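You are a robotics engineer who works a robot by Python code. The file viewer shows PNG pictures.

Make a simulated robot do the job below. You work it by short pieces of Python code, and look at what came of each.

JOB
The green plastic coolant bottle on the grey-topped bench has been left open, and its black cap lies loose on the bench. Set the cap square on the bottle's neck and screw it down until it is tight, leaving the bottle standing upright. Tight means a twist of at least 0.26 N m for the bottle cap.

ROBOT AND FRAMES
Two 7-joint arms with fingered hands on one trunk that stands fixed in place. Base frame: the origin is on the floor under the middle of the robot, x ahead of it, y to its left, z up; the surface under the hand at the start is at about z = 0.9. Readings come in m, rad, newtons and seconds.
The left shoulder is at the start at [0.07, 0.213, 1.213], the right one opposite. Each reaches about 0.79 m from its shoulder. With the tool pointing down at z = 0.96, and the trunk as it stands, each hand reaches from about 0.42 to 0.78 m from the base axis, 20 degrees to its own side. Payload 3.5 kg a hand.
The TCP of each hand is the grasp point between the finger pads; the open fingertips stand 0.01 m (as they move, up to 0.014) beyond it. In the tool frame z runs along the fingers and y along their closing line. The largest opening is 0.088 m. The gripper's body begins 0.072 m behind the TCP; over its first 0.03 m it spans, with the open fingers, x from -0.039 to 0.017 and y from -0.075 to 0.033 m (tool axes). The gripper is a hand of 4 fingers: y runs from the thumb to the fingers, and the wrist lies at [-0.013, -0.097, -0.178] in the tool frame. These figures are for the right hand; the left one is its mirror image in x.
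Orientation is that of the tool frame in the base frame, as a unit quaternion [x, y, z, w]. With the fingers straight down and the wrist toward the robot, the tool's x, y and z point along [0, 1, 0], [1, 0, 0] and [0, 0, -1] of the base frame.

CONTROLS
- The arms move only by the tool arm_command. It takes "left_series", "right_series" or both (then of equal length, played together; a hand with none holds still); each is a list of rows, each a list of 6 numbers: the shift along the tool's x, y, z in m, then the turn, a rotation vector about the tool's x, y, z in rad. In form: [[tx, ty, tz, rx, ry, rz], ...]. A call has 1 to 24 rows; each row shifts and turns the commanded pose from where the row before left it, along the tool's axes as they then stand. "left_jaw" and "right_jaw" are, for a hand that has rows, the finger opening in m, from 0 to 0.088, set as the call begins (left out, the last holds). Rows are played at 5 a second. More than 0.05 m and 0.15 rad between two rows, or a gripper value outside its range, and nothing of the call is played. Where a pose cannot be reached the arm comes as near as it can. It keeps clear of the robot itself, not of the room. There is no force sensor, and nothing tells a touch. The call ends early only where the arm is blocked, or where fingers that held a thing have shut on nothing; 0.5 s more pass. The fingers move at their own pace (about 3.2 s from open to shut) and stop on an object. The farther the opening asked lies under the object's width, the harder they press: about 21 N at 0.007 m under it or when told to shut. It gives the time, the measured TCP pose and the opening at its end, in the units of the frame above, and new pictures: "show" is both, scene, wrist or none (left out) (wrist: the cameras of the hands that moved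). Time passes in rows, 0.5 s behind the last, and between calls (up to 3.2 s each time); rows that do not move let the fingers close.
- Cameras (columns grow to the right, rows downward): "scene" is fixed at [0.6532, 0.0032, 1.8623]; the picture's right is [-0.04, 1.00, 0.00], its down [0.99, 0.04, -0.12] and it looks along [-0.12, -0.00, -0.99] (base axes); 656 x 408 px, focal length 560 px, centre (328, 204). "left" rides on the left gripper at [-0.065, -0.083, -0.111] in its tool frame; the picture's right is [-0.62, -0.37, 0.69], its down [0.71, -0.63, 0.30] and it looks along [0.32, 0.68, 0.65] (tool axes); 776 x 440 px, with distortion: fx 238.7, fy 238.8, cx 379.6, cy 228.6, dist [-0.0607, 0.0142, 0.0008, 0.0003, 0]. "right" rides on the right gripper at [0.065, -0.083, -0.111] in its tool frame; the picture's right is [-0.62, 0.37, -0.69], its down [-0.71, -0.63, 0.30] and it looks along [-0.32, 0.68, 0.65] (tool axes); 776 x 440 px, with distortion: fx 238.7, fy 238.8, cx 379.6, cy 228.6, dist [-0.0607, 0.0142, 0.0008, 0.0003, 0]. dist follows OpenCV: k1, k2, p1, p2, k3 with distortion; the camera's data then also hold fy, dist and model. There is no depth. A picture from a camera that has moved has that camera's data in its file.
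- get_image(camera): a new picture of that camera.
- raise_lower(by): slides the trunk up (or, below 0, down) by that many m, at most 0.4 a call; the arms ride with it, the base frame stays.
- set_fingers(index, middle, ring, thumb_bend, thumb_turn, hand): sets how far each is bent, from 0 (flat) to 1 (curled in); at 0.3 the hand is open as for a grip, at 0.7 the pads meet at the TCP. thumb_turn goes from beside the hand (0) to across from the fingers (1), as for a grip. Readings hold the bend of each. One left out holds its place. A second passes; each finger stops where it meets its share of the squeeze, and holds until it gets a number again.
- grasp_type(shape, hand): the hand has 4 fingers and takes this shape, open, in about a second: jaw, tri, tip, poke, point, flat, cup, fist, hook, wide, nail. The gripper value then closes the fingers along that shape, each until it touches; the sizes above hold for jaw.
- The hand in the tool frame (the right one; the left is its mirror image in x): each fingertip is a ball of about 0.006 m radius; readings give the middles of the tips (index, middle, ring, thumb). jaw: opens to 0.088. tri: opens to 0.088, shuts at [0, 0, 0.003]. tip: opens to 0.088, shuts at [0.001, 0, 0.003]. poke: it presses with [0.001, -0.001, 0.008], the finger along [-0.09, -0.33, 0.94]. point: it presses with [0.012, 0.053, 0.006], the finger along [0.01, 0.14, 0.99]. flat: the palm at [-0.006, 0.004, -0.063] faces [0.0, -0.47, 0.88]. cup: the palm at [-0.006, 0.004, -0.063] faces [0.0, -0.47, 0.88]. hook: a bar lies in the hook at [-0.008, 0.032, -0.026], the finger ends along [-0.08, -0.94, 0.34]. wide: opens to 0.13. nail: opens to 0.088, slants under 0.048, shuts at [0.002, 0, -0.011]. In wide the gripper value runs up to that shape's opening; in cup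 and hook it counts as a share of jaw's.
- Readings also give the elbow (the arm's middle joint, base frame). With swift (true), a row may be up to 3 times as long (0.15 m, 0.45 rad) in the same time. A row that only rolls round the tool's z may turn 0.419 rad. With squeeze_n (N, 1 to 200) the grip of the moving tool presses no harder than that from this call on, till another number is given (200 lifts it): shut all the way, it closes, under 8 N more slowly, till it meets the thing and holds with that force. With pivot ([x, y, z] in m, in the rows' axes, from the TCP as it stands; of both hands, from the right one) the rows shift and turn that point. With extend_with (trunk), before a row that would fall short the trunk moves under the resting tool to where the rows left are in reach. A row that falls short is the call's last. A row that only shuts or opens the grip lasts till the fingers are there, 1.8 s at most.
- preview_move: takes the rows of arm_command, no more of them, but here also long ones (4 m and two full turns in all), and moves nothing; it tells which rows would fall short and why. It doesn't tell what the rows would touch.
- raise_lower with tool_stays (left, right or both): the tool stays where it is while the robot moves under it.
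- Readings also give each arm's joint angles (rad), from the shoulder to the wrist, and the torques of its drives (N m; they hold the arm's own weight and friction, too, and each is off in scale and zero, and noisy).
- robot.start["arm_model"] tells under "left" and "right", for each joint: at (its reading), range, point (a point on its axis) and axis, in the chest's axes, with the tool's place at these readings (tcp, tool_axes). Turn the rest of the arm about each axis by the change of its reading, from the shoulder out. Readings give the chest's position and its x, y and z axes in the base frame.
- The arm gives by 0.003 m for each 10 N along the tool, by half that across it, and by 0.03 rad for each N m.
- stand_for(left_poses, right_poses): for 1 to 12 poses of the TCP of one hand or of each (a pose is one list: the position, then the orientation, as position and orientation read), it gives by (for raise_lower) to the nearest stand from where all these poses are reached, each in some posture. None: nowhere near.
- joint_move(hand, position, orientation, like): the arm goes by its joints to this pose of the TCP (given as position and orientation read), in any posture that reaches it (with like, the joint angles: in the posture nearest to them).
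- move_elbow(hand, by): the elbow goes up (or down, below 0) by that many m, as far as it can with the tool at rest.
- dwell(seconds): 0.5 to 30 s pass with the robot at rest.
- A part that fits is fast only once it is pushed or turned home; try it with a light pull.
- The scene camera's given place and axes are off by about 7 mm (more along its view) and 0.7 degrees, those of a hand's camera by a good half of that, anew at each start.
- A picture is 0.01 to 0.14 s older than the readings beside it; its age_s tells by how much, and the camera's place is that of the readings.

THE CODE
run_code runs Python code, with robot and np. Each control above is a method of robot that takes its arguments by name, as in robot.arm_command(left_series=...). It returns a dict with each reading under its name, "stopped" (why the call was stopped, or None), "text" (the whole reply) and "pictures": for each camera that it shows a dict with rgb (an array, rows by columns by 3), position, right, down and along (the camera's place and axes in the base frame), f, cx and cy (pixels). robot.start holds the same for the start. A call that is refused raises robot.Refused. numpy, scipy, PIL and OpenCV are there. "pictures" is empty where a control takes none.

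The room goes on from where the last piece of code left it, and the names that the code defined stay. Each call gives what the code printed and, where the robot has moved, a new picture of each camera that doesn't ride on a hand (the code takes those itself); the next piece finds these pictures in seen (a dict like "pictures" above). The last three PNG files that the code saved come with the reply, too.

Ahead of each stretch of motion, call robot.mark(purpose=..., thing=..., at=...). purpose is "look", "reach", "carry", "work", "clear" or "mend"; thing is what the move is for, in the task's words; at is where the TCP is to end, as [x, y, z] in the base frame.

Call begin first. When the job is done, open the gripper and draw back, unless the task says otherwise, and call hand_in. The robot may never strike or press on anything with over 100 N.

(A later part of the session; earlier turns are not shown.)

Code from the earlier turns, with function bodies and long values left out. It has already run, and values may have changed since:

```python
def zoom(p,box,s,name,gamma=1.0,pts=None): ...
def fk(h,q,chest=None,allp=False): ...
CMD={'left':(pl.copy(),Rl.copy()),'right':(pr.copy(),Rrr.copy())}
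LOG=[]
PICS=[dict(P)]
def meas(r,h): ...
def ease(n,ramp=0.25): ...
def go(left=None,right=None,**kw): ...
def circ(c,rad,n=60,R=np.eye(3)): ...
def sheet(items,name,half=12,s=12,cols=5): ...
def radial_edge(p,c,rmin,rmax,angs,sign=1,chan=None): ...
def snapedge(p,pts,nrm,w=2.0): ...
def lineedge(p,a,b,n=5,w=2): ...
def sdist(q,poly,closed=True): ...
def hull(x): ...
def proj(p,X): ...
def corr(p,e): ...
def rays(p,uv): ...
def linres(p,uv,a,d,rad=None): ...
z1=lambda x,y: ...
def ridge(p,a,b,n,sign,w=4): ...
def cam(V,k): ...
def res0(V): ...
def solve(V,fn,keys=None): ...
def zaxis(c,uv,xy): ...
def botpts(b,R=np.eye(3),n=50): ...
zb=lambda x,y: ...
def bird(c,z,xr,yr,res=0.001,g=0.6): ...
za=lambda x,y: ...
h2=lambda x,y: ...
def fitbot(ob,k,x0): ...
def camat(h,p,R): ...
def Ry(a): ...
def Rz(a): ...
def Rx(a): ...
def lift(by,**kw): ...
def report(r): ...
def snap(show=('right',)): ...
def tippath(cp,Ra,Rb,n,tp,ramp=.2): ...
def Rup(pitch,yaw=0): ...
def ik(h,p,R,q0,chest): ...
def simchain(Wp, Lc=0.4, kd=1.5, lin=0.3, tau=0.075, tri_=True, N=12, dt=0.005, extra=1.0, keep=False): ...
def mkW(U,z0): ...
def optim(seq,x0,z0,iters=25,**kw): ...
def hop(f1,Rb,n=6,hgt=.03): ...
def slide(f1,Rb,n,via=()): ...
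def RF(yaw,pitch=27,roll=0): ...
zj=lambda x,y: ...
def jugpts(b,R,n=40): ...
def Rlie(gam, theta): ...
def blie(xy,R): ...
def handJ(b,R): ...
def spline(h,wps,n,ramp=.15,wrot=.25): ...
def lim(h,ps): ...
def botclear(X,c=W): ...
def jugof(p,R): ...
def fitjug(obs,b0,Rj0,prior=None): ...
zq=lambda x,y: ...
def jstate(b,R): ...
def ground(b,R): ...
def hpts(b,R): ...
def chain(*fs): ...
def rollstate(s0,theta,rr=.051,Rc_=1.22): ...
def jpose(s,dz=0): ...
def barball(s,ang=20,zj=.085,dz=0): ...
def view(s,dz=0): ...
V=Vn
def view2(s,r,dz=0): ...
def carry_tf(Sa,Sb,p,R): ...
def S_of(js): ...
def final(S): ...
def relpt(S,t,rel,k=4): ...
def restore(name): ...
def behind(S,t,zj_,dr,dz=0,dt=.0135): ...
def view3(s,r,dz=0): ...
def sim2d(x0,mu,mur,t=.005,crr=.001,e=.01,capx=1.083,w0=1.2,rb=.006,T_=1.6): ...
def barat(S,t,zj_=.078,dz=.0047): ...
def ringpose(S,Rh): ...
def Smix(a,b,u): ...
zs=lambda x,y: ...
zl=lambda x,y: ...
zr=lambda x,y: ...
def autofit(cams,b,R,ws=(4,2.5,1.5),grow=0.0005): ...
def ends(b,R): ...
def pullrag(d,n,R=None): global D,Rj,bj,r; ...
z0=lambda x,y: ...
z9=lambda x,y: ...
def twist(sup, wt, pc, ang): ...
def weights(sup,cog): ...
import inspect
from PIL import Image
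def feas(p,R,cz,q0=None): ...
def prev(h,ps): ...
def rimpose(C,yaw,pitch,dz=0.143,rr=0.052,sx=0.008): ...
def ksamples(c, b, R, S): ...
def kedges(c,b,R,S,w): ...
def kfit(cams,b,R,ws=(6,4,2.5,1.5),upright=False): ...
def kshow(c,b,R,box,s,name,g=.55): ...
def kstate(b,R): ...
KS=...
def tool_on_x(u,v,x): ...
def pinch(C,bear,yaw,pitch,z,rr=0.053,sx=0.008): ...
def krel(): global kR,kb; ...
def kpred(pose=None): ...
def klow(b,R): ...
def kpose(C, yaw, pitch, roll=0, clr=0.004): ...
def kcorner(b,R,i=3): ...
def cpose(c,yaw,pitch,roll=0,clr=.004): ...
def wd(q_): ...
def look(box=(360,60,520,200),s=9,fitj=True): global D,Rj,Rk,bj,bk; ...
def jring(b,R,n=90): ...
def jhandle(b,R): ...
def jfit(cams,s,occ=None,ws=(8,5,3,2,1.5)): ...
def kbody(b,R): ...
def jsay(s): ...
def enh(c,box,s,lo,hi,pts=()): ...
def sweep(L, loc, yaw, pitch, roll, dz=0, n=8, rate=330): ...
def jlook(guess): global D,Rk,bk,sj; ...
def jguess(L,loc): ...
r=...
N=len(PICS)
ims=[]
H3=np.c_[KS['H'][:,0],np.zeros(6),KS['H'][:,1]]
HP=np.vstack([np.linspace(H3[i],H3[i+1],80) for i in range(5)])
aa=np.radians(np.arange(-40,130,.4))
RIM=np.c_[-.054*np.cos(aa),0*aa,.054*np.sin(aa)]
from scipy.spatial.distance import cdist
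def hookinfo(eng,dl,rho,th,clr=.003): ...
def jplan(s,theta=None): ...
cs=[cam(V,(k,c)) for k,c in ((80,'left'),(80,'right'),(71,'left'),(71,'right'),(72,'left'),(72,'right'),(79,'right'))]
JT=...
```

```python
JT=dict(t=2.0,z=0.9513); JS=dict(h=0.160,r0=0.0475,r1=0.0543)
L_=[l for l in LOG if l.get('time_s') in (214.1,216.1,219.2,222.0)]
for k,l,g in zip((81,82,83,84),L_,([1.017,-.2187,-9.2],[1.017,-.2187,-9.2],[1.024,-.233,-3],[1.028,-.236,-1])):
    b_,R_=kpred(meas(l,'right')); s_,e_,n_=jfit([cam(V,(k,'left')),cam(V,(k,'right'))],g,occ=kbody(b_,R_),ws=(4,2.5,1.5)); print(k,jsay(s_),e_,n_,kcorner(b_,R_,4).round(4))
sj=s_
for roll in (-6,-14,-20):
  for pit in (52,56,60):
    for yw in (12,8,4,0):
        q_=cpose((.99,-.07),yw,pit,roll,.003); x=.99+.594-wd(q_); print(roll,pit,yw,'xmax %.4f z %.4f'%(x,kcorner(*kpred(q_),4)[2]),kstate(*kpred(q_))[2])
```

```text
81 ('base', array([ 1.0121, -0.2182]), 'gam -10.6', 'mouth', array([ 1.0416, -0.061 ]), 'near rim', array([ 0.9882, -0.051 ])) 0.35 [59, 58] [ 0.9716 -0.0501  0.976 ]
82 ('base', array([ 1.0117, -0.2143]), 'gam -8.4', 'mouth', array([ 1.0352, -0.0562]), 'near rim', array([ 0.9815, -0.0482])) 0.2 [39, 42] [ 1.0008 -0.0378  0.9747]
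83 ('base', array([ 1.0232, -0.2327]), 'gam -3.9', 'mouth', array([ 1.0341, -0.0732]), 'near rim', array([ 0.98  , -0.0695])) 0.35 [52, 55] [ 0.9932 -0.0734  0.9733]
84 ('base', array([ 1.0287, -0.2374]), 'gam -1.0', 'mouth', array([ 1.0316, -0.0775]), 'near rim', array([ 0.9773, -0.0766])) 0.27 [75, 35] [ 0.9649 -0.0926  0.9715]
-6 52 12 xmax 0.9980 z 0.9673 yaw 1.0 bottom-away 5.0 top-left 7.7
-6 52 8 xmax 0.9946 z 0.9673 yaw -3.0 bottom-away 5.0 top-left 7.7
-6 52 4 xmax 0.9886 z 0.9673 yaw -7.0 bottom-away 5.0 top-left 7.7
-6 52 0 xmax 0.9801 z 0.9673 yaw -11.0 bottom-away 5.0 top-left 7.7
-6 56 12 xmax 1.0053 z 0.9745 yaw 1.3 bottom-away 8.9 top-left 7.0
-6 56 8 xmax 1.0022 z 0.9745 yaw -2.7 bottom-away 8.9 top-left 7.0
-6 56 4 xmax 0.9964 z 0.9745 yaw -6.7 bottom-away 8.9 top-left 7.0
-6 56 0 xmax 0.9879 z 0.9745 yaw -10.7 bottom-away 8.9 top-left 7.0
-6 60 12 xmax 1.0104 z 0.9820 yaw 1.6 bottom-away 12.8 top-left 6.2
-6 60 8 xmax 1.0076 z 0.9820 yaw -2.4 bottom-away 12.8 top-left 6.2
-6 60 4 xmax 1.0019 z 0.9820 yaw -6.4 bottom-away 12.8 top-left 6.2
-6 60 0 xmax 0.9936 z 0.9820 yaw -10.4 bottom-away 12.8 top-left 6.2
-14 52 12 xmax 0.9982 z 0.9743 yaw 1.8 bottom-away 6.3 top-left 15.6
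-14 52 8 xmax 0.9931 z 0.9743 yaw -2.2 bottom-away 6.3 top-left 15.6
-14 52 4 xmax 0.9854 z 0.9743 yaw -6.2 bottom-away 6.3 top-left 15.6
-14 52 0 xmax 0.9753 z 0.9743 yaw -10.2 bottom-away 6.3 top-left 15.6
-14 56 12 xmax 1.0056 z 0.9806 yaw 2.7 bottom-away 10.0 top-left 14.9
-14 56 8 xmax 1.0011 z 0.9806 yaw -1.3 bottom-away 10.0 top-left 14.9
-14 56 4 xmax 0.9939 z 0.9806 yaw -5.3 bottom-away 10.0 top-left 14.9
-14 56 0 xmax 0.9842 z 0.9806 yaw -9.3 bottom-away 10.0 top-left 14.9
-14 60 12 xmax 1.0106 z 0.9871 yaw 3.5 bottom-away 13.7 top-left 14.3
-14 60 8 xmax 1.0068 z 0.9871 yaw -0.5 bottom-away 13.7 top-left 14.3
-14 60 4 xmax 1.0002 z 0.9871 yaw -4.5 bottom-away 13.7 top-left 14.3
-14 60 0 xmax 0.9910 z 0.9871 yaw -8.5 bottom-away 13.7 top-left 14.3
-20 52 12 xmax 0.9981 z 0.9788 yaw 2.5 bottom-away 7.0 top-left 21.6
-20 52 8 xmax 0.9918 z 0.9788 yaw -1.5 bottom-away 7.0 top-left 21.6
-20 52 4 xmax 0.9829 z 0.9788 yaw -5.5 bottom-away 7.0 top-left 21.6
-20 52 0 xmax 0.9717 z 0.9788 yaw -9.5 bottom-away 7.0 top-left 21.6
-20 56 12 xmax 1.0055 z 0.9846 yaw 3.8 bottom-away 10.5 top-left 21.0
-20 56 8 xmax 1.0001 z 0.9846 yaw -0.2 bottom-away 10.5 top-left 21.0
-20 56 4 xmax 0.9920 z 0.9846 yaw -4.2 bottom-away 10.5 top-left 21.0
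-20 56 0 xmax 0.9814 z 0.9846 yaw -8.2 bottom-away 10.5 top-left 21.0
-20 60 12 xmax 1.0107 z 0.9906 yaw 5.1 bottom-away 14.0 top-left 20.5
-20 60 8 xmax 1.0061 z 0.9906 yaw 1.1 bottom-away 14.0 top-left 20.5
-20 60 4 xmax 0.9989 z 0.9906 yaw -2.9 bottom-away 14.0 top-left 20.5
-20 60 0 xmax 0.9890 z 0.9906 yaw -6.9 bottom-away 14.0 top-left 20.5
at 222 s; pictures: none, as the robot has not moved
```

```python
CMD['right']=meas(r,'right')
wps=[cpose((.968,-.068),11,56,-6,.006),cpose((.985,-.060),12,57,-6,.005),cpose((1.003,-.063),12,57,-6,.003),cpose((1.0055,-.076),10,57,-6,.003),cpose((.9915,-.103),5,56,-8,.004)]
ps=spline('right',wps,18,ramp=.15,wrot=.1)
print(lim('right',ps),prev('right',ps),max(wd(p_) for p_ in ps),kstate(*kpred(ps[-1])))
if 'every' in prev('right',ps):
    robot.mark(purpose='mend',thing='clear jug, to fetch the black cap',at=ps[-1][0].tolist())
    r=go(right=ps); print(jsay(jguess(.03,-120))); jlook(jguess(.03,-120))
```

```text
(np.float64(0.006), np.float64(0.031)) every row is in reach
 0.5926 ('base', array([ 0.9151, -0.1034,  0.9163]), 'yaw -5.3 bottom-away 9.2 top-left 8.9')
t 226.0 stopped None chest [0.006, 0.0009, 1.0704]
right [ 0.8399 -0.0686  1.0446] err mm [ 1.5 -0.9  0.1] rot [ 0.0001 -0.003  -0.0023] w 0.0055 bend [0.61, 0.69, 0.66, 0.7, 1.0]
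   tips [[0.0051, 0.0168, 0.0029], [-0.0091, 0.0075, 0.0042], [-0.0235, 0.0106, 0.0003], [-0.0006, -0.0047, 0.0019]]
   q [1.901, -0.19, 0.129, 0.654, 0.136, 0.394, -0.155] tau [20.15, 1.79, 0.27, -8.23, 0.17, 1.79, -0.12]
('base', array([ 1.0398, -0.2541]), 'gam 8.9', 'mouth', array([ 1.0151, -0.0961]), 'near rim', array([ 0.9615, -0.1045]))
black ('base', array([ 0.9154, -0.1002,  0.9181]), 'yaw -3.8 bottom-away 9.5 top-left 8.9') [ 0.9914 -0.0978  0.9793] pred [ 0.9931 -0.1042  0.9776] 0.21 [19, 2, 50] 0.0057
clear ('base', array([ 1.046 , -0.2526]), 'gam 8.5', 'mouth', array([ 1.0223, -0.0945]), 'near rim', array([ 0.9686, -0.1026])) 0.21 [57, 40]
corner in mouth frame [-0.031   0.0013  0.0252]
at 226 s; pictures: scene, l.png, r.png
```

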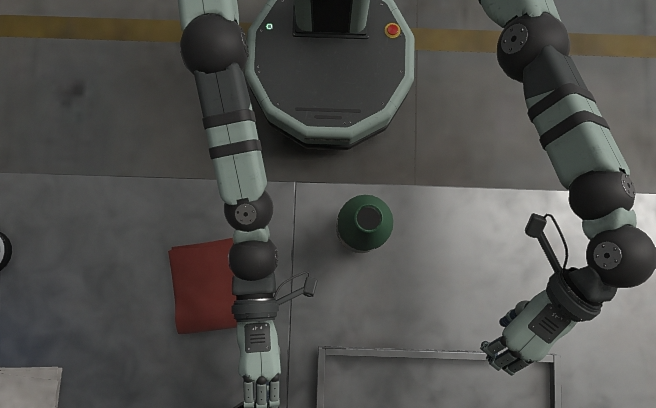

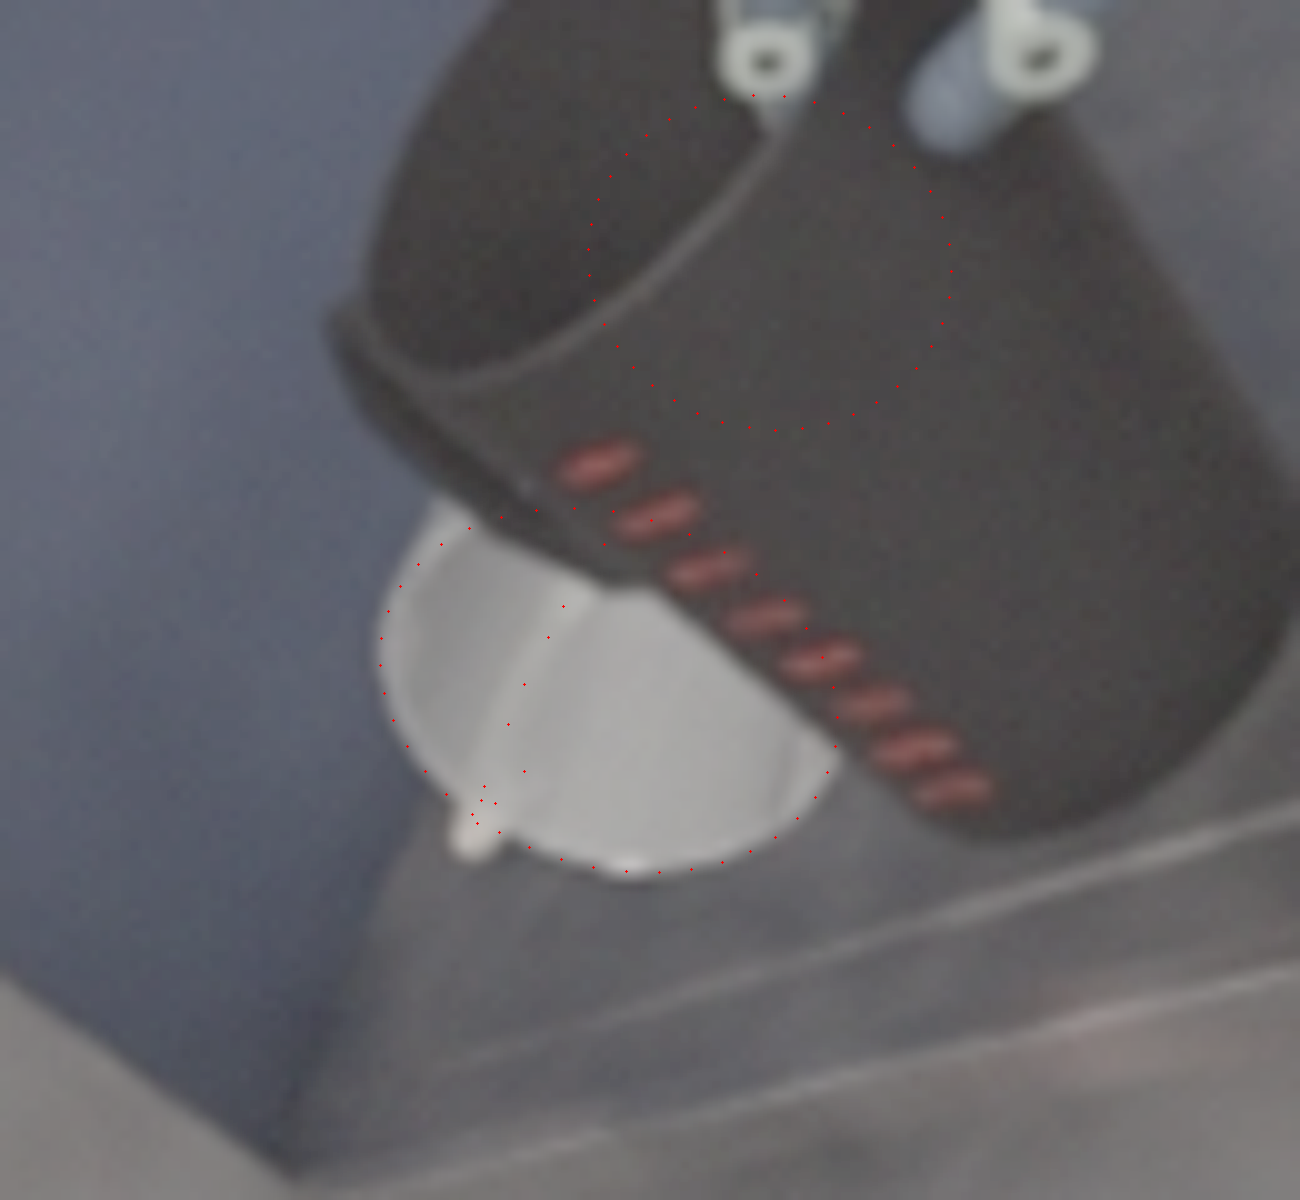

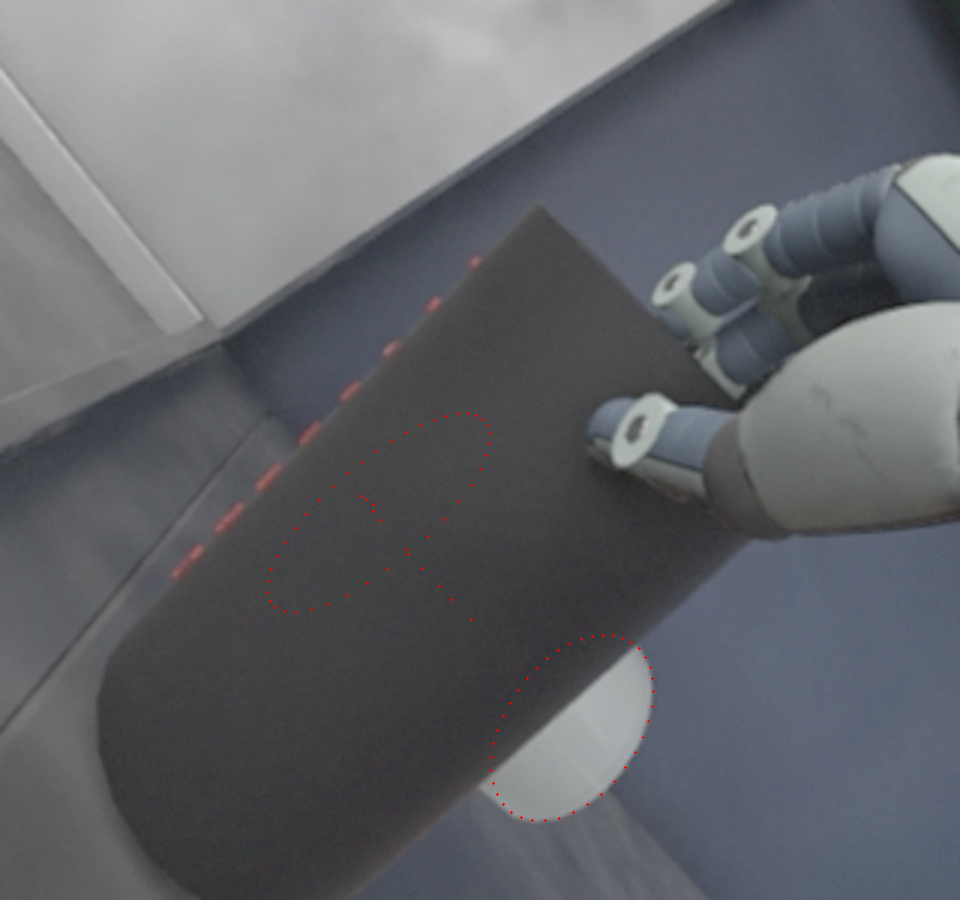

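```python
HIST=[sj.copy()]
ps=sweep(.02,-154,4,54,-14,dz=0.0,n=7)
print(lim('right',ps),prev('right',ps),kstate(*kpred(ps[-1])),klow(*kpred(ps[-1])),[wd(p_) for p_ in ps])
if 'every' in prev('right',ps):
    robot.mark(purpose='mend',thing='clear jug, to fetch the black cap',at=ps[-1][0].tolist())
    r=go(right=ps); print(jsay(jguess(.02,-154))); jlook(jguess(.014,-140)); HIST.append(sj.copy())
```

```text
(np.float64(0.003), np.float64(0.021)) every row is in reach
 ('base', array([ 0.8977, -0.1202,  0.9186]), 'yaw -5.8 bottom-away 8.1 top-left 15.3') 0.002646102325628674 [np.float64(0.5797), np.float64(0.5777), np.float64(0.5754), np.float64(0.5733), np.float64(0.5712), np.float64(0.5694), np.float64(0.5689)]
t 227.7 stopped None chest [0.006, 0.0009, 1.0704]
right [ 0.8264 -0.0701  1.0461] err mm [ 1. -1.  2.] rot [-0.0008 -0.0047 -0.0029] w 0.0055 bend [0.61, 0.69, 0.66, 0.7, 1.0]
   tips [[0.0051, 0.0168, 0.0029], [-0.0091, 0.0075, 0.0042], [-0.0235, 0.0106, 0.0003], [-0.0006, -0.0047, 0.0019]]
   q [1.986, -0.218, 0.106, 0.791, 0.185, 0.408, -0.185] tau [20.63, 2.55, -0.26, -7.73, 0.39, 1.95, -0.13]
('base', array([ 1.0468, -0.2548]), 'gam 15.1', 'mouth', array([ 1.0051, -0.1004]), 'near rim', array([ 0.9527, -0.1146]))
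black ('base', array([ 0.9001, -0.1142,  0.9199]), 'yaw -3.9 bottom-away 7.8 top-left 14.4') [ 0.9783 -0.1075  0.9781] pred [ 0.9769 -0.1167  0.9798] 0.22 [19, 5, 50] 0.0047
clear ('base', array([ 1.0516, -0.2562]), 'gam 12.8', 'mouth', array([ 1.0162, -0.1002]), 'near rim', array([ 0.9633, -0.1122])) 0.2 [64, 28]
corner in mouth frame [-0.0386  0.0013  0.024 ]
at 228 s; pictures: scene, l.png, r.png
```

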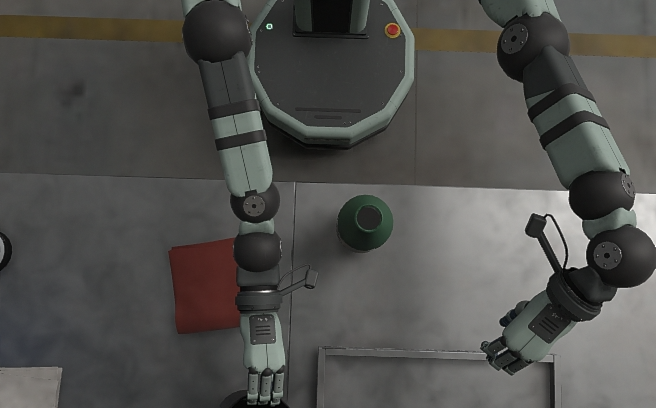

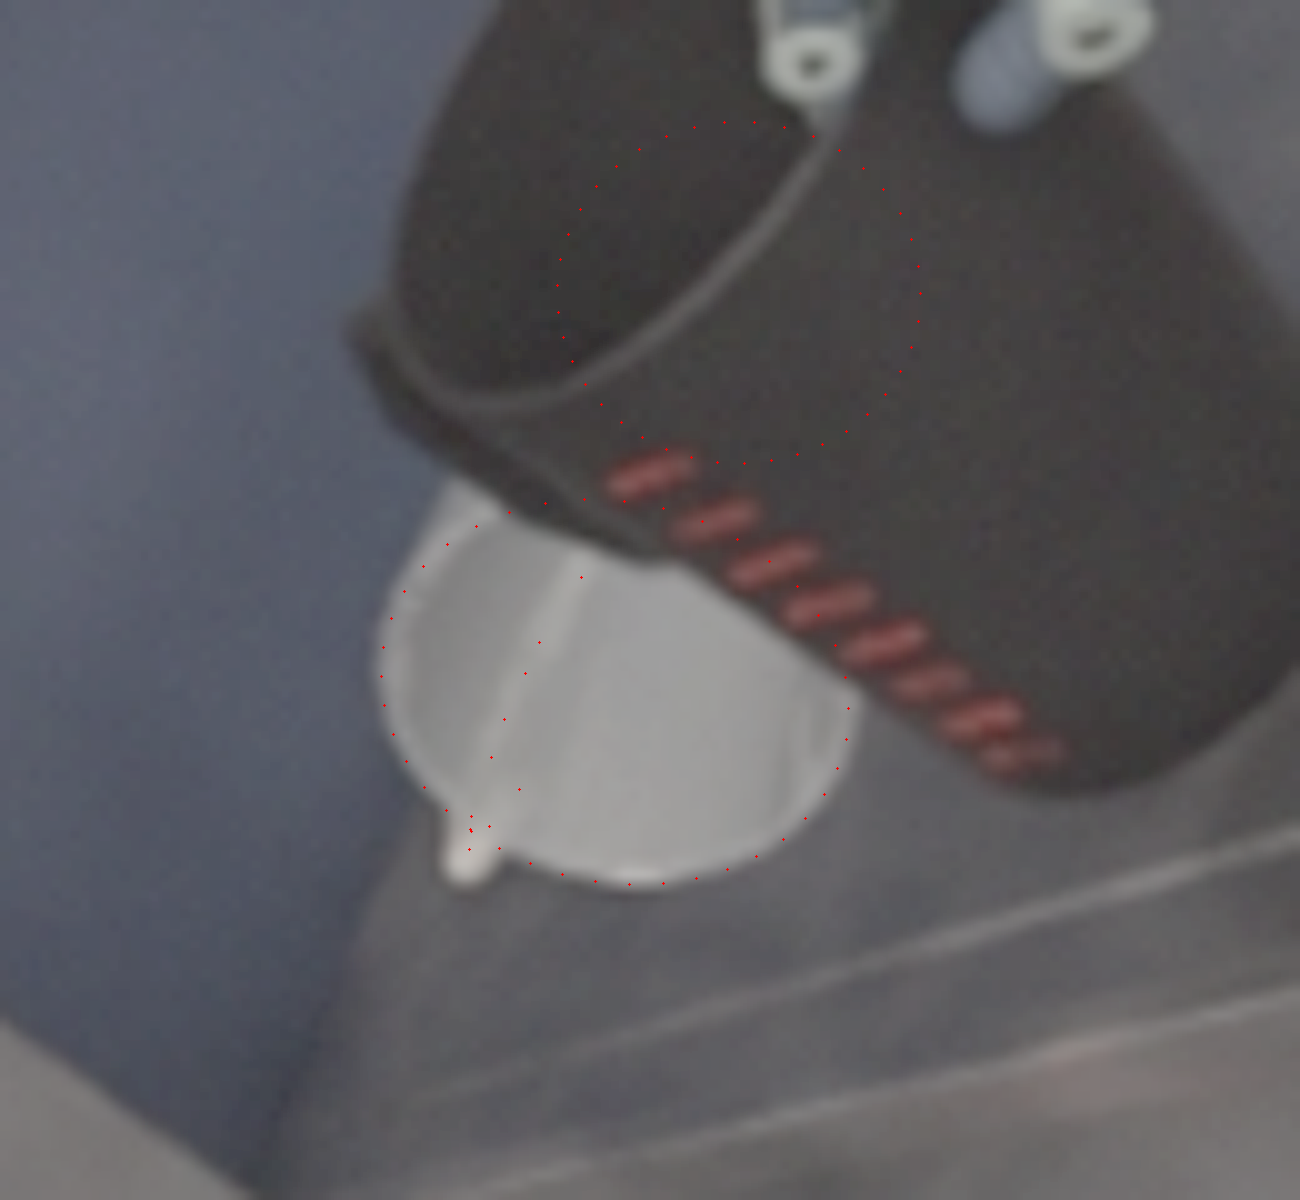

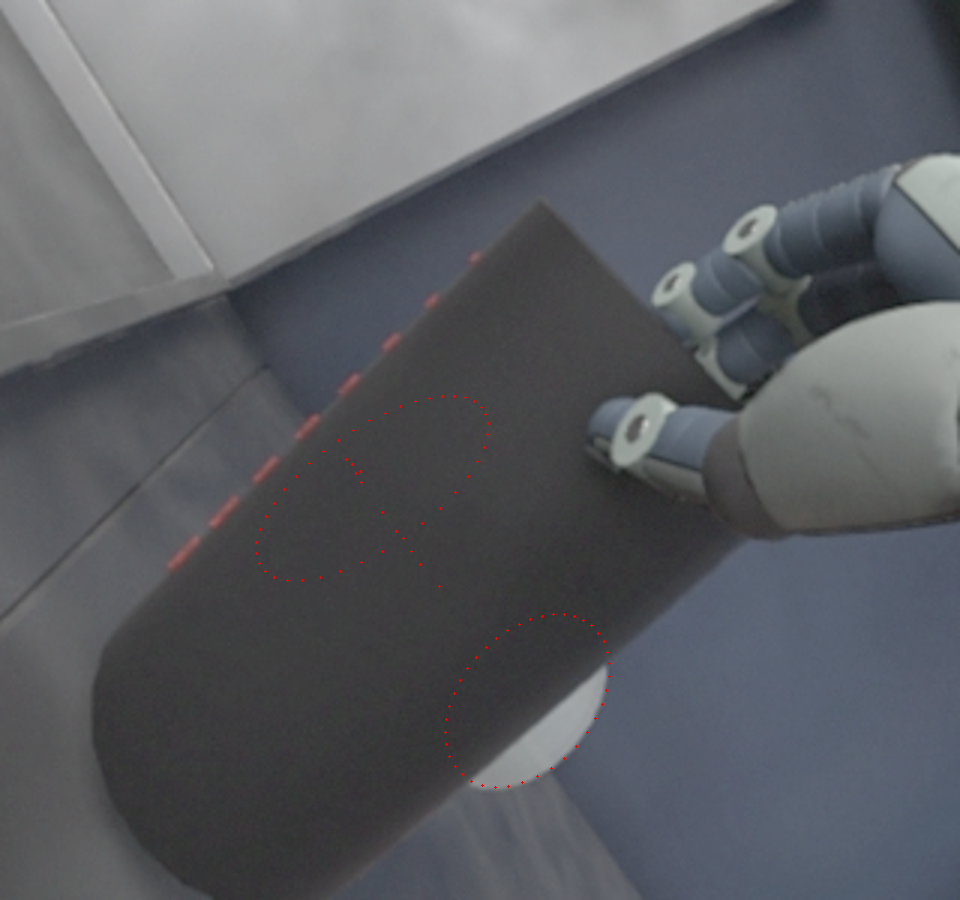

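```python
def push3(al,up,pc,cog,mut,sup=np.array([[0,0],[0,.16],[.09,.09]])):
    # twist of the lying jug for a force at pc=(lateral, axial, height), al deg toward the robot from the axis, up deg upward
    F=.3*mut
    for it in range(8):
        f=F*np.array([-np.sin(np.radians(al)),-np.cos(np.radians(al)),np.tan(np.radians(up))])
        w=np.linalg.solve(np.vstack([sup.T,np.ones(3)]),np.r_[cog[0]-f[2]*pc[0]+f[0]*pc[2],cog[1]-f[2]*pc[1]+f[1]*pc[2],1-f[2]])
        t,dis=twist(sup,np.maximum(w,0),np.array(pc[:2]),-90-al); F=.5*F+.5*dis*mut
    v=t[:2]+t[2]*np.array([-.16,-.054]); s=np.linalg.norm(v); return np.degrees(np.arctan2(v[1],v[0])),t[:2]/s,np.degrees(t[2]/s)/100,w,F
for cg in (.062,.072,.082):
  for mut in (.2,.4):
    print('cog',cg,'mu',mut)
    for al in (-10,0,10,20,30,40,50):
        o=push3(al,0,(-.053,.16,.066),(.008,cg),mut); print('   al',al,'vdir %.0f'%o[0],'base',o[1].round(2),'deg/cm %.2f'%o[2],o[3].round(2),round(o[4],2))
```

```text
cog 0.062 mu 0.2
   al -10 vdir -116 base [ 0.41 -0.61] deg/cm 3.05 [0.63 0.26 0.11] 0.17
   al 0 vdir -126 base [ 0.27 -0.52] deg/cm 3.09 [0.64 0.28 0.09] 0.15
   al 10 vdir -144 base [ 0.11 -0.28] deg/cm 3.27 [0.63 0.29 0.07] 0.13
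   al 20 vdir -161 base [ 0. -0.] deg/cm 3.39 [0.63 0.31 0.06] 0.11
   al 30 vdir -161 base [ 0. -0.] deg/cm 3.39 [0.62 0.32 0.05] 0.09
   al 40 vdir -161 base [ 0. -0.] deg/cm 3.39 [0.62 0.33 0.05] 0.08
   al 50 vdir -161 base [ 0. -0.] deg/cm 3.39 [0.61 0.34 0.05] 0.08
cog 0.062 mu 0.4
   al -10 vdir -120 base [ 0.36 -0.58] deg/cm 3.05 [0.69 0.18 0.13] 0.33
   al 0 vdir -134 base [ 0.18 -0.43] deg/cm 3.13 [0.69 0.22 0.09] 0.29
   al 10 vdir -161 base [ 0. -0.] deg/cm 3.39 [0.69 0.26 0.06] 0.24
   al 20 vdir -161 base [ 0. -0.] deg/cm 3.39 [0.67 0.29 0.04] 0.2
   al 30 vdir -161 base [ 0. -0.] deg/cm 3.39 [0.66 0.31 0.03] 0.17
   al 40 vdir -161 base [ 0. -0.] deg/cm 3.39 [0.65 0.33 0.02] 0.15
   al 50 vdir -161 base [ 0. -0.] deg/cm 3.39 [0.65 0.34 0.01] 0.14
cog 0.072 mu 0.2
   al -10 vdir -114 base [ 0.47 -0.62] deg/cm 3.14 [0.57 0.32 0.11] 0.17
   al 0 vdir -121 base [ 0.36 -0.56] deg/cm 3.15 [0.57 0.34 0.09] 0.15
   al 10 vdir -133 base [ 0.2  -0.43] deg/cm 3.19 [0.58 0.35 0.07] 0.14
   al 20 vdir -150 base [ 0.07 -0.19] deg/cm 3.34 [0.57 0.37 0.06] 0.12
   al 30 vdir -161 base [ 0. -0.] deg/cm 3.39 [0.57 0.38 0.05] 0.11
   al 40 vdir -161 base [ 0. -0.] deg/cm 3.39 [0.56 0.4  0.04] 0.1
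   al 50 vdir -161 base [ 0. -0.] deg/cm 3.39 [0.56 0.4  0.04] 0.09
cog 0.072 mu 0.4
   al -10 vdir -117 base [ 0.42 -0.6 ] deg/cm 3.13 [0.63 0.24 0.13] 0.33
   al 0 vdir -126 base [ 0.27 -0.52] deg/cm 3.09 [0.64 0.28 0.09] 0.3
   al 10 vdir -145 base [ 0.1  -0.27] deg/cm 3.28 [0.64 0.31 0.05] 0.27
   al 20 vdir -161 base [ 0. -0.] deg/cm 3.39 [0.62 0.34 0.03] 0.23
   al 30 vdir -161 base [ 0. -0.] deg/cm 3.39 [0.61 0.37 0.02] 0.2
   al 40 vdir -161 base [ 0. -0.] deg/cm 3.39 [0.6  0.39 0.01] 0.18
   al 50 vdir -161 base [ 0. -0.] deg/cm 3.39 [ 0.6   0.41 -0.  ] 0.17
cog 0.082 mu 0.2
   al -10 vdir -112 base [ 0.52 -0.62] deg/cm 3.23 [0.51 0.38 0.11] 0.17
   al 0 vdir -118 base [ 0.45 -0.57] deg/cm 3.30 [0.51 0.4  0.09] 0.15
   al 10 vdir -127 base [ 0.3 -0.5] deg/cm 3.21 [0.51 0.41 0.07] 0.14
   al 20 vdir -139 base [ 0.16 -0.35] deg/cm 3.28 [0.51 0.43 0.06] 0.13
   al 30 vdir -153 base [ 0.05 -0.14] deg/cm 3.36 [0.51 0.44 0.04] 0.12
   al 40 vdir -161 base [ 0. -0.] deg/cm 3.39 [0.51 0.46 0.04] 0.11
   al 50 vdir -161 base [ 0. -0.] deg/cm 3.39 [0.5  0.47 0.03] 0.1
cog 0.082 mu 0.4
   al -10 vdir -115 base [ 0.49 -0.6 ] deg/cm 3.26 [0.56 0.31 0.13] 0.33
   al 0 vdir -121 base [ 0.36 -0.56] deg/cm 3.15 [0.57 0.34 0.09] 0.31
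   al 10 vdir -134 base [ 0.19 -0.41] deg/cm 3.20 [0.58 0.37 0.05] 0.28
   al 20 vdir -152 base [ 0.06 -0.16] deg/cm 3.36 [0.57 0.4  0.03] 0.25
   al 30 vdir -161 base [ 0. -0.] deg/cm 3.39 [0.56 0.43 0.01] 0.22
   al 40 vdir -161 base [ 0. -0.] deg/cm 3.39 [ 0.55  0.45 -0.01] 0.2
   al 50 vdir -161 base [ 0. -0.] deg/cm 3.39 [ 0.55  0.47 -0.02] 0.19
at 228 s; pictures: none, as the robot has not moved
```

```python
for wc,lat in ((.2,.07),(.35,.07),(.5,.07)):
  for wb,wm in ((.6,.33),(.52,.41)):
    print('cap',wc,'base',wb,'mouth',wm)
    for al in (0,10,20,30,40,50,60):
        t,F=twist(np.array([[0,0],[0,.16],[lat,.09]]),np.array([wb,wm,wc]),np.array([-.053,.16]),-90-al); v=t[:2]+t[2]*np.array([-.16,-.054]); s=np.linalg.norm(v)
        t2,F=twist(np.array([[0,0],[0,.16],[lat,.09]]),np.array([wb,wm,wc]),np.array([-.028,.16]),-90-al); v2=t2[:2]+t2[2]*np.array([-.16,-.054]); s2=np.linalg.norm(v2)
        print('  ',al,'vdir %.0f'%np.degrees(np.arctan2(v[1],v[0])),(t[:2]/s).round(2),'%.2f'%(np.degrees(t[2]/s)/100),'| upper contact: vdir %.0f'%np.degrees(np.arctan2(v2[1],v2[0])),(t2[:2]/s2).round(2),'%.2f'%(np.degrees(t2[2]/s2)/100))
for rho,th in ((24,6),(30,6),(36,4),(42,4)):
    print('rho',rho,'th',th)
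    for dl in (20,25,30,35,40,45,50,55,60): print('   dl',dl,[ (lambda o:(o['hook'],o['up'],o['seg'],o['body']))(hookinfo(eng,dl,rho,th)) for eng in (.008,.012,.018)])
```

```text
cap 0.2 base 0.6 mouth 0.33
   0 vdir -122 [ 0.44 -0.52] 3.50 | upper contact: vdir -118 [ 0.33 -0.61] 2.88
   10 vdir -130 [ 0.31 -0.45] 3.39 | upper contact: vdir -127 [ 0.26 -0.51] 3.07
   20 vdir -140 [ 0.17 -0.33] 3.34 | upper contact: vdir -136 [ 0.16 -0.4 ] 3.13
   30 vdir -153 [ 0.05 -0.14] 3.37 | upper contact: vdir -147 [ 0.07 -0.24] 3.24
   40 vdir -161 [ 0. -0.] 3.39 | upper contact: vdir -161 [ 0.   -0.01] 3.39
   50 vdir -161 [ 0. -0.] 3.39 | upper contact: vdir -161 [ 0. -0.] 3.39
   60 vdir -161 [ 0. -0.] 3.39 | upper contact: vdir -161 [ 0. -0.] 3.39
cap 0.2 base 0.52 mouth 0.41
   0 vdir -120 [ 0.57 -0.51] 3.82 | upper contact: vdir -115 [ 0.39 -0.63] 2.93
   10 vdir -123 [ 0.47 -0.49] 3.64 | upper contact: vdir -123 [ 0.34 -0.54] 3.16
   20 vdir -131 [ 0.31 -0.43] 3.46 | upper contact: vdir -130 [ 0.25 -0.47] 3.18
   30 vdir -140 [ 0.17 -0.32] 3.38 | upper contact: vdir -138 [ 0.15 -0.36] 3.20
   40 vdir -151 [ 0.06 -0.16] 3.37 | upper contact: vdir -148 [ 0.06 -0.22] 3.27
   50 vdir -161 [ 0. -0.] 3.39 | upper contact: vdir -160 [ 0.   -0.02] 3.38
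   60 vdir -161 [ 0. -0.] 3.39 | upper contact: vdir -161 [ 0. -0.] 3.39
cap 0.35 base 0.6 mouth 0.33
   0 vdir -119 [ 0.63 -0.49] 4.02 | upper contact: vdir -119 [ 0.46 -0.55] 3.40
   10 vdir -122 [ 0.53 -0.49] 3.81 | upper contact: vdir -124 [ 0.4  -0.51] 3.42
   20 vdir -129 [ 0.36 -0.44] 3.55 | upper contact: vdir -129 [ 0.29 -0.46] 3.32
   30 vdir -138 [ 0.21 -0.34] 3.41 | upper contact: vdir -137 [ 0.18 -0.37] 3.26
   40 vdir -149 [ 0.09 -0.21] 3.36 | upper contact: vdir -146 [ 0.08 -0.25] 3.27
   50 vdir -160 [ 0.01 -0.03] 3.39 | upper contact: vdir -157 [ 0.01 -0.07] 3.35
   60 vdir -161 [ 0. -0.] 3.39 | upper contact: vdir -161 [ 0. -0.] 3.39
cap 0.35 base 0.52 mouth 0.41
   0 vdir -119 [ 0.63 -0.49] 4.02 | upper contact: vdir -118 [ 0.54 -0.54] 3.62
   10 vdir -119 [ 0.63 -0.49] 4.02 | upper contact: vdir -121 [ 0.53 -0.51] 3.72
   20 vdir -121 [ 0.58 -0.49] 3.93 | upper contact: vdir -124 [ 0.43 -0.49] 3.55
   30 vdir -129 [ 0.38 -0.43] 3.62 | upper contact: vdir -131 [ 0.29 -0.44] 3.39
   40 vdir -139 [ 0.21 -0.34] 3.45 | upper contact: vdir -139 [ 0.17 -0.35] 3.30
   50 vdir -148 [ 0.09 -0.21] 3.38 | upper contact: vdir -148 [ 0.07 -0.22] 3.30
   60 vdir -159 [ 0.01 -0.05] 3.38 | upper contact: vdir -157 [ 0.01 -0.07] 3.36
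cap 0.5 base 0.6 mouth 0.33
   0 vdir -119 [ 0.63 -0.49] 4.02 | upper contact: vdir -119 [ 0.63 -0.49] 4.01
   10 vdir -119 [ 0.63 -0.49] 4.02 | upper contact: vdir -120 [ 0.61 -0.49] 3.97
   20 vdir -120 [ 0.62 -0.49] 4.01 | upper contact: vdir -123 [ 0.48 -0.49] 3.69
   30 vdir -128 [ 0.42 -0.45] 3.69 | upper contact: vdir -130 [ 0.33 -0.44] 3.47
   40 vdir -137 [ 0.25 -0.36] 3.49 | upper contact: vdir -137 [ 0.2  -0.36] 3.35
   50 vdir -146 [ 0.11 -0.24] 3.38 | upper contact: vdir -146 [ 0.09 -0.25] 3.31
   60 vdir -156 [ 0.03 -0.08] 3.37 | upper contact: vdir -156 [ 0.02 -0.1 ] 3.34
cap 0.5 base 0.52 mouth 0.41
   0 vdir -119 [ 0.63 -0.49] 4.02 | upper contact: vdir -119 [ 0.63 -0.49] 4.02
   10 vdir -119 [ 0.63 -0.49] 4.02 | upper contact: vdir -119 [ 0.63 -0.49] 4.02
   20 vdir -119 [ 0.63 -0.49] 4.02 | upper contact: vdir -120 [ 0.63 -0.49] 4.02
   30 vdir -120 [ 0.63 -0.49] 4.02 | upper contact: vdir -123 [ 0.52 -0.48] 3.81
   40 vdir -127 [ 0.45 -0.44] 3.77 | upper contact: vdir -131 [ 0.34 -0.43] 3.53
   50 vdir -137 [ 0.25 -0.34] 3.52 | upper contact: vdir -139 [ 0.19 -0.34] 3.38
   60 vdir -148 [ 0.1  -0.22] 3.40 | upper contact: vdir -148 [ 0.08 -0.22] 3.33
rho 24 th 6
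   dl 20 [(14, 5, 4, 27), (13, 4, 4, 23), (12, 3, 4, 17)]
   dl 25 [(20, 9, 4, 28), (20, 8, 4, 24), (17, 4, 4, 17)]
   dl 30 [(23, 11, 4, 28), (25, 9, 4, 24), (24, 6, 4, 17)]
   dl 35 [(30, 11, 4, 29), (30, 11, 4, 25), (14, 22, 2, 19)]
   dl 40 [(33, 13, 3, 30), (17, 23, 2, 26), (14, 24, 2, 20)]
   dl 45 [(5, 4, 2, 31), (18, 23, 2, 28), (11, 23, 2, 22)]
   dl 50 [(5, 4, 2, 33), (18, 23, 2, 29), (13, 23, 2, 25)]
   dl 55 [(5, 4, 2, 34), (18, 23, 2, 32), (12, 20, 2, 27)]
   dl 60 [(3, 4, 2, 36), (16, 23, 2, 34), (12, 20, 2, 30)]
rho 30 th 6
   dl 20 [(11, 5, 4, 27), (10, 3, 4, 23), (12, 2, 4, 17)]
   dl 25 [(17, 8, 4, 28), (17, 7, 4, 24), (17, 4, 4, 18)]
   dl 30 [(24, 9, 4, 29), (24, 10, 4, 24), (22, 9, 4, 18)]
   dl 35 [(27, 11, 3, 29), (28, 12, 4, 25), (26, 9, 4, 18)]
   dl 40 [(27, 11, 3, 30), (33, 14, 4, 26), (15, 29, 2, 19)]
   dl 45 [(27, 11, 3, 31), (19, 28, 2, 26), (13, 28, 2, 21)]
   dl 50 [(27, 11, 3, 32), (20, 28, 2, 28), (13, 29, 2, 23)]
   dl 55 [(7, 10, 2, 33), (21, 28, 2, 30), (14, 27, 2, 25)]
   dl 60 [(7, 10, 2, 35), (20, 28, 2, 32), (10, 25, 2, 28)]
rho 36 th 4
   dl 20 [(10, 4, 4, 28), (10, 2, 4, 24), (9, 2, 4, 18)]
   dl 25 [(17, 5, 4, 29), (17, 6, 4, 25), (14, 4, 4, 18)]
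   dl 30 [(23, 9, 4, 29), (21, 8, 4, 25), (21, 6, 4, 19)]
   dl 35 [(26, 11, 4, 30), (26, 10, 4, 26), (28, 8, 4, 19)]
   dl 40 [(33, 12, 3, 31), (31, 12, 4, 26), (32, 11, 4, 19)]
   dl 45 [(33, 12, 3, 32), (37, 14, 4, 27), (39, 11, 4, 19)]
   dl 50 [(33, 12, 3, 33), (43, 17, 4, 27), (11, 30, 2, 21)]
   dl 55 [(33, 12, 3, 34), (21, 33, 2, 28), (11, 29, 2, 24)]
   dl 60 [(33, 12, 3, 35), (17, 30, 2, 31), (10, 27, 2, 27)]
rho 42 th 4
   dl 20 [(8, 4, 4, 28), (7, 4, 4, 24), (10, 2, 4, 18)]
   dl 25 [(15, 5, 4, 29), (15, 5, 4, 25), (15, 4, 4, 19)]
   dl 30 [(18, 7, 4, 30), (19, 8, 4, 25), (21, 6, 4, 19)]
   dl 35 [(24, 12, 4, 30), (24, 10, 4, 26), (23, 9, 4, 19)]
   dl 40 [(32, 13, 3, 31), (29, 12, 4, 27), (31, 12, 4, 20)]
   dl 45 [(32, 13, 3, 32), (34, 14, 4, 27), (37, 12, 4, 20)]
   dl 50 [(32, 13, 3, 33), (40, 16, 4, 28), (41, 13, 4, 20)]
   dl 55 [(32, 13, 3, 34), (46, 18, 4, 28), (9, 34, 2, 21)]
   dl 60 [(32, 13, 3, 35), (53, 21, 4, 29), (7, 32, 2, 24)]
at 228 s; pictures: none, as the robot has not moved
```

```python
def botgap(p,R):
    q,e=ik('right',p,R,np.array(LOG[-1]['right_joint angles']),np.array(LOG[-1]['chest position'])); pts=fk('right',q,np.array(LOG[-1]['chest position']),True)[2]
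    P_=[(pts[4][0],.042),(pts[5][0],.042),(pts[6][0],.036),((pts[3][0]+3*pts[4][0])/4,.05),(p+R@np.array([.065,-.083,-.111]),.02)]
    def g(x): zs=np.linspace(.9,1.095,40); rr=np.interp(zs,[.9,1.03,1.074,1.095],[.0425,.0425,.02,.02]); return np.hypot(np.hypot(x[0]-.578,x[1]-.065)-rr,x[2]-zs).min()
    return round(min(g(x)-r_ for x,r_ in P_),3),q
c0=kcorner(*kpred(CMD['right']),4); print(c0)
for roll in (-24,-30):
  for pit in (52,55,58):
    for yw in (0,-4,-8,-12):
        q_=cpose(c0[:2],yw,pit,roll,.003); print(roll,pit,yw,wd(q_),'z %.4f'%kcorner(*kpred(q_),4)[2],kstate(*kpred(q_))[2],botgap(*q_)[0])
```

```text
[ 0.9757 -0.1153  0.977 ]
-24 52 0 0.5866 z 0.9813 yaw -8.9 bottom-away 7.4 top-left 25.6 0.047
-24 52 -4 0.5994 z 0.9813 yaw -12.9 bottom-away 7.4 top-left 25.6 0.033
-24 52 -8 0.6143 z 0.9813 yaw -16.9 bottom-away 7.4 top-left 25.6 0.026
-24 52 -12 0.631 z 0.9813 yaw -20.9 bottom-away 7.4 top-left 25.6 0.019
-24 55 0 0.5791 z 0.9855 yaw -7.8 bottom-away 9.8 top-left 25.2 0.048
-24 55 -4 0.5913 z 0.9855 yaw -11.8 bottom-away 9.8 top-left 25.2 0.025
-24 55 -8 0.6058 z 0.9855 yaw -15.8 bottom-away 9.8 top-left 25.2 0.016
-24 55 -12 0.6222 z 0.9855 yaw -19.8 bottom-away 9.8 top-left 25.2 0.01
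-24 58 0 0.5728 z 0.9897 yaw -6.6 bottom-away 12.3 top-left 24.8 0.049
-24 58 -4 0.5844 z 0.9897 yaw -10.6 bottom-away 12.3 top-left 24.8 0.026
-24 58 -8 0.5983 z 0.9897 yaw -14.6 bottom-away 12.3 top-left 24.8 0.013
-24 58 -12 0.6143 z 0.9897 yaw -18.6 bottom-away 12.3 top-left 24.8 0.008
-30 52 0 0.5895 z 0.9845 yaw -8.0 bottom-away 7.7 top-left 31.6 0.035
-30 52 -4 0.6032 z 0.9845 yaw -12.0 bottom-away 7.7 top-left 31.6 0.024
-30 52 -8 0.6189 z 0.9845 yaw -16.0 bottom-away 7.7 top-left 31.6 0.017
-30 52 -12 0.6365 z 0.9845 yaw -20.0 bottom-away 7.7 top-left 31.6 0.011
-30 55 0 0.5814 z 0.9883 yaw -6.6 bottom-away 9.9 top-left 31.2 0.039
-30 55 -4 0.5945 z 0.9883 yaw -10.6 bottom-away 9.9 top-left 31.2 0.022
-30 55 -8 0.6096 z 0.9883 yaw -14.6 bottom-away 9.9 top-left 31.2 0.015
-30 55 -12 0.6267 z 0.9883 yaw -18.6 bottom-away 9.9 top-left 31.2 0.009
-30 58 0 0.5746 z 0.9922 yaw -5.1 bottom-away 12.2 top-left 30.9 0.042
-30 58 -4 0.5869 z 0.9922 yaw -9.1 bottom-away 12.2 top-left 30.9 0.021
-30 58 -8 0.6014 z 0.9922 yaw -13.1 bottom-away 12.2 top-left 30.9 0.006
-30 58 -12 0.6179 z 0.9922 yaw -17.1 bottom-away 12.2 top-left 30.9 0.0
at 228 s; pictures: none, as the robot has not moved
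```

```python
def sweep2(L,loc,yaw,pitch,roll,yaw2=None,roll2=None,pitch2=None,deep=0.,back=0.,clr=.002,n1=4,n=7,rate=350):
    # first re-aim about the handle corner (going 'deep' further along the handle), then sweep L
    p0,Ra=CMD['right']; c=kcorner(*kpred((p0,Ra)),4)[:2]; g=np.radians(sj[2])
    c1=c+deep*np.array([np.cos(g),np.sin(g)])+back*np.array([-np.sin(g),np.cos(g)]); wps=[cpose(c1,yaw,pitch,roll,clr)] if n1 else []
    out=spline('right',wps,n1,ramp=.3,wrot=.1) if n1 else []
    pts=[c1]
    for i in range(4):
        a=np.radians(sj[2]+rate*L*(i+.5)/4+loc); pts.append(pts[-1]+np.array([np.cos(a),np.sin(a)])*L/4)
    pts=np.array(pts); e2=np.array([yaw if yaw2 is None else yaw2,pitch if pitch2 is None else pitch2,roll if roll2 is None else roll2]); e1=np.array([yaw,pitch,roll])
    for s in ease(n,.25): out.append(cpose([np.interp(s*4,range(5),pts[:,k]) for k in range(2)],*(e1+(e2-e1)*s),clr))
    return out
def jguess(L,loc):
    k=np.interp(-loc,[120,129,139,148,159],[.6,.38,.21,.09,0]); a=np.interp(-loc,[120,129,139,148,159],[.49,.43,.34,.21,.03]); return sj+np.r_[(Rz(sj[2]+175*L)@np.array([k,-a,0]))[:2]*L,350*L]
def dosweep(ps,L,loc):
    global r
    t=prev('right',ps); print(lim('right',ps),t,kstate(*kpred(ps[-1])),max(wd(p_) for p_ in ps),'bottle gap',min(botgap(*p_)[0] for p_ in ps[::2]))
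    if 'every' in t:
        robot.mark(purpose='mend',thing='clear jug, to fetch the black cap',at=ps[-1][0].tolist())
        r=go(right=ps); print('hoped',jsay(jguess(L,loc))); jlook(jguess(L*.9,loc+5)); HIST.append(sj.copy())
ps=sweep2(.02,-141,-3,54,-20,yaw2=-6,roll2=-24,pitch2=52.5,deep=.002,back=-.001)
dosweep(ps,.02,-141)
```

```text
(np.float64(0.009), np.float64(0.057)) every row is in reach
 ('base', array([ 0.8864, -0.1326,  0.9252]), 'yaw -14.7 bottom-away 7.8 top-left 25.5') 0.5909 bottle gap 0.024
t 230.6 stopped None chest [0.0061, 0.0012, 1.0734]
right [ 0.8326 -0.0482  1.0415] err mm [2.8 0.4 0.8] rot [ 0.0003 -0.0027  0.0009] w 0.0068 bend [0.62, 0.69, 0.65, 0.7, 1.0]
   tips [[0.006, 0.0162, 0.002], [-0.0093, 0.0065, 0.0031], [-0.0224, 0.0114, 0.0006], [0.0001, -0.0037, 0.0023]]
   q [1.676, -0.279, 0.878, 0.183, 0.354, 0.396, -1.182] tau [20.32, 1.9, 0.41, -5.19, -1.7, 1.34, -0.09]
hoped ('base', array([ 1.0568, -0.2611]), 'gam 19.8', 'mouth', array([ 1.0027, -0.1106]), 'near rim', array([ 0.9516, -0.129 ]))
black ('base', array([ 0.8991, -0.111 ,  0.9199]), 'yaw -18.0 bottom-away 11.1 top-left 17.8') [ 0.9739 -0.1198  0.982 ] pred [ 0.9695 -0.1317  0.9821] 0.17 [24, 15, 29] 0.001
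clear ('base', array([ 1.0533, -0.2554]), 'gam 13.6', 'mouth', array([ 1.0156, -0.1   ]), 'near rim', array([ 0.9629, -0.1128])) 0.21 [54, 18]
corner in mouth frame [-0.0452 -0.0094  0.0279]
at 231 s; pictures: scene, l.png, r.png
```

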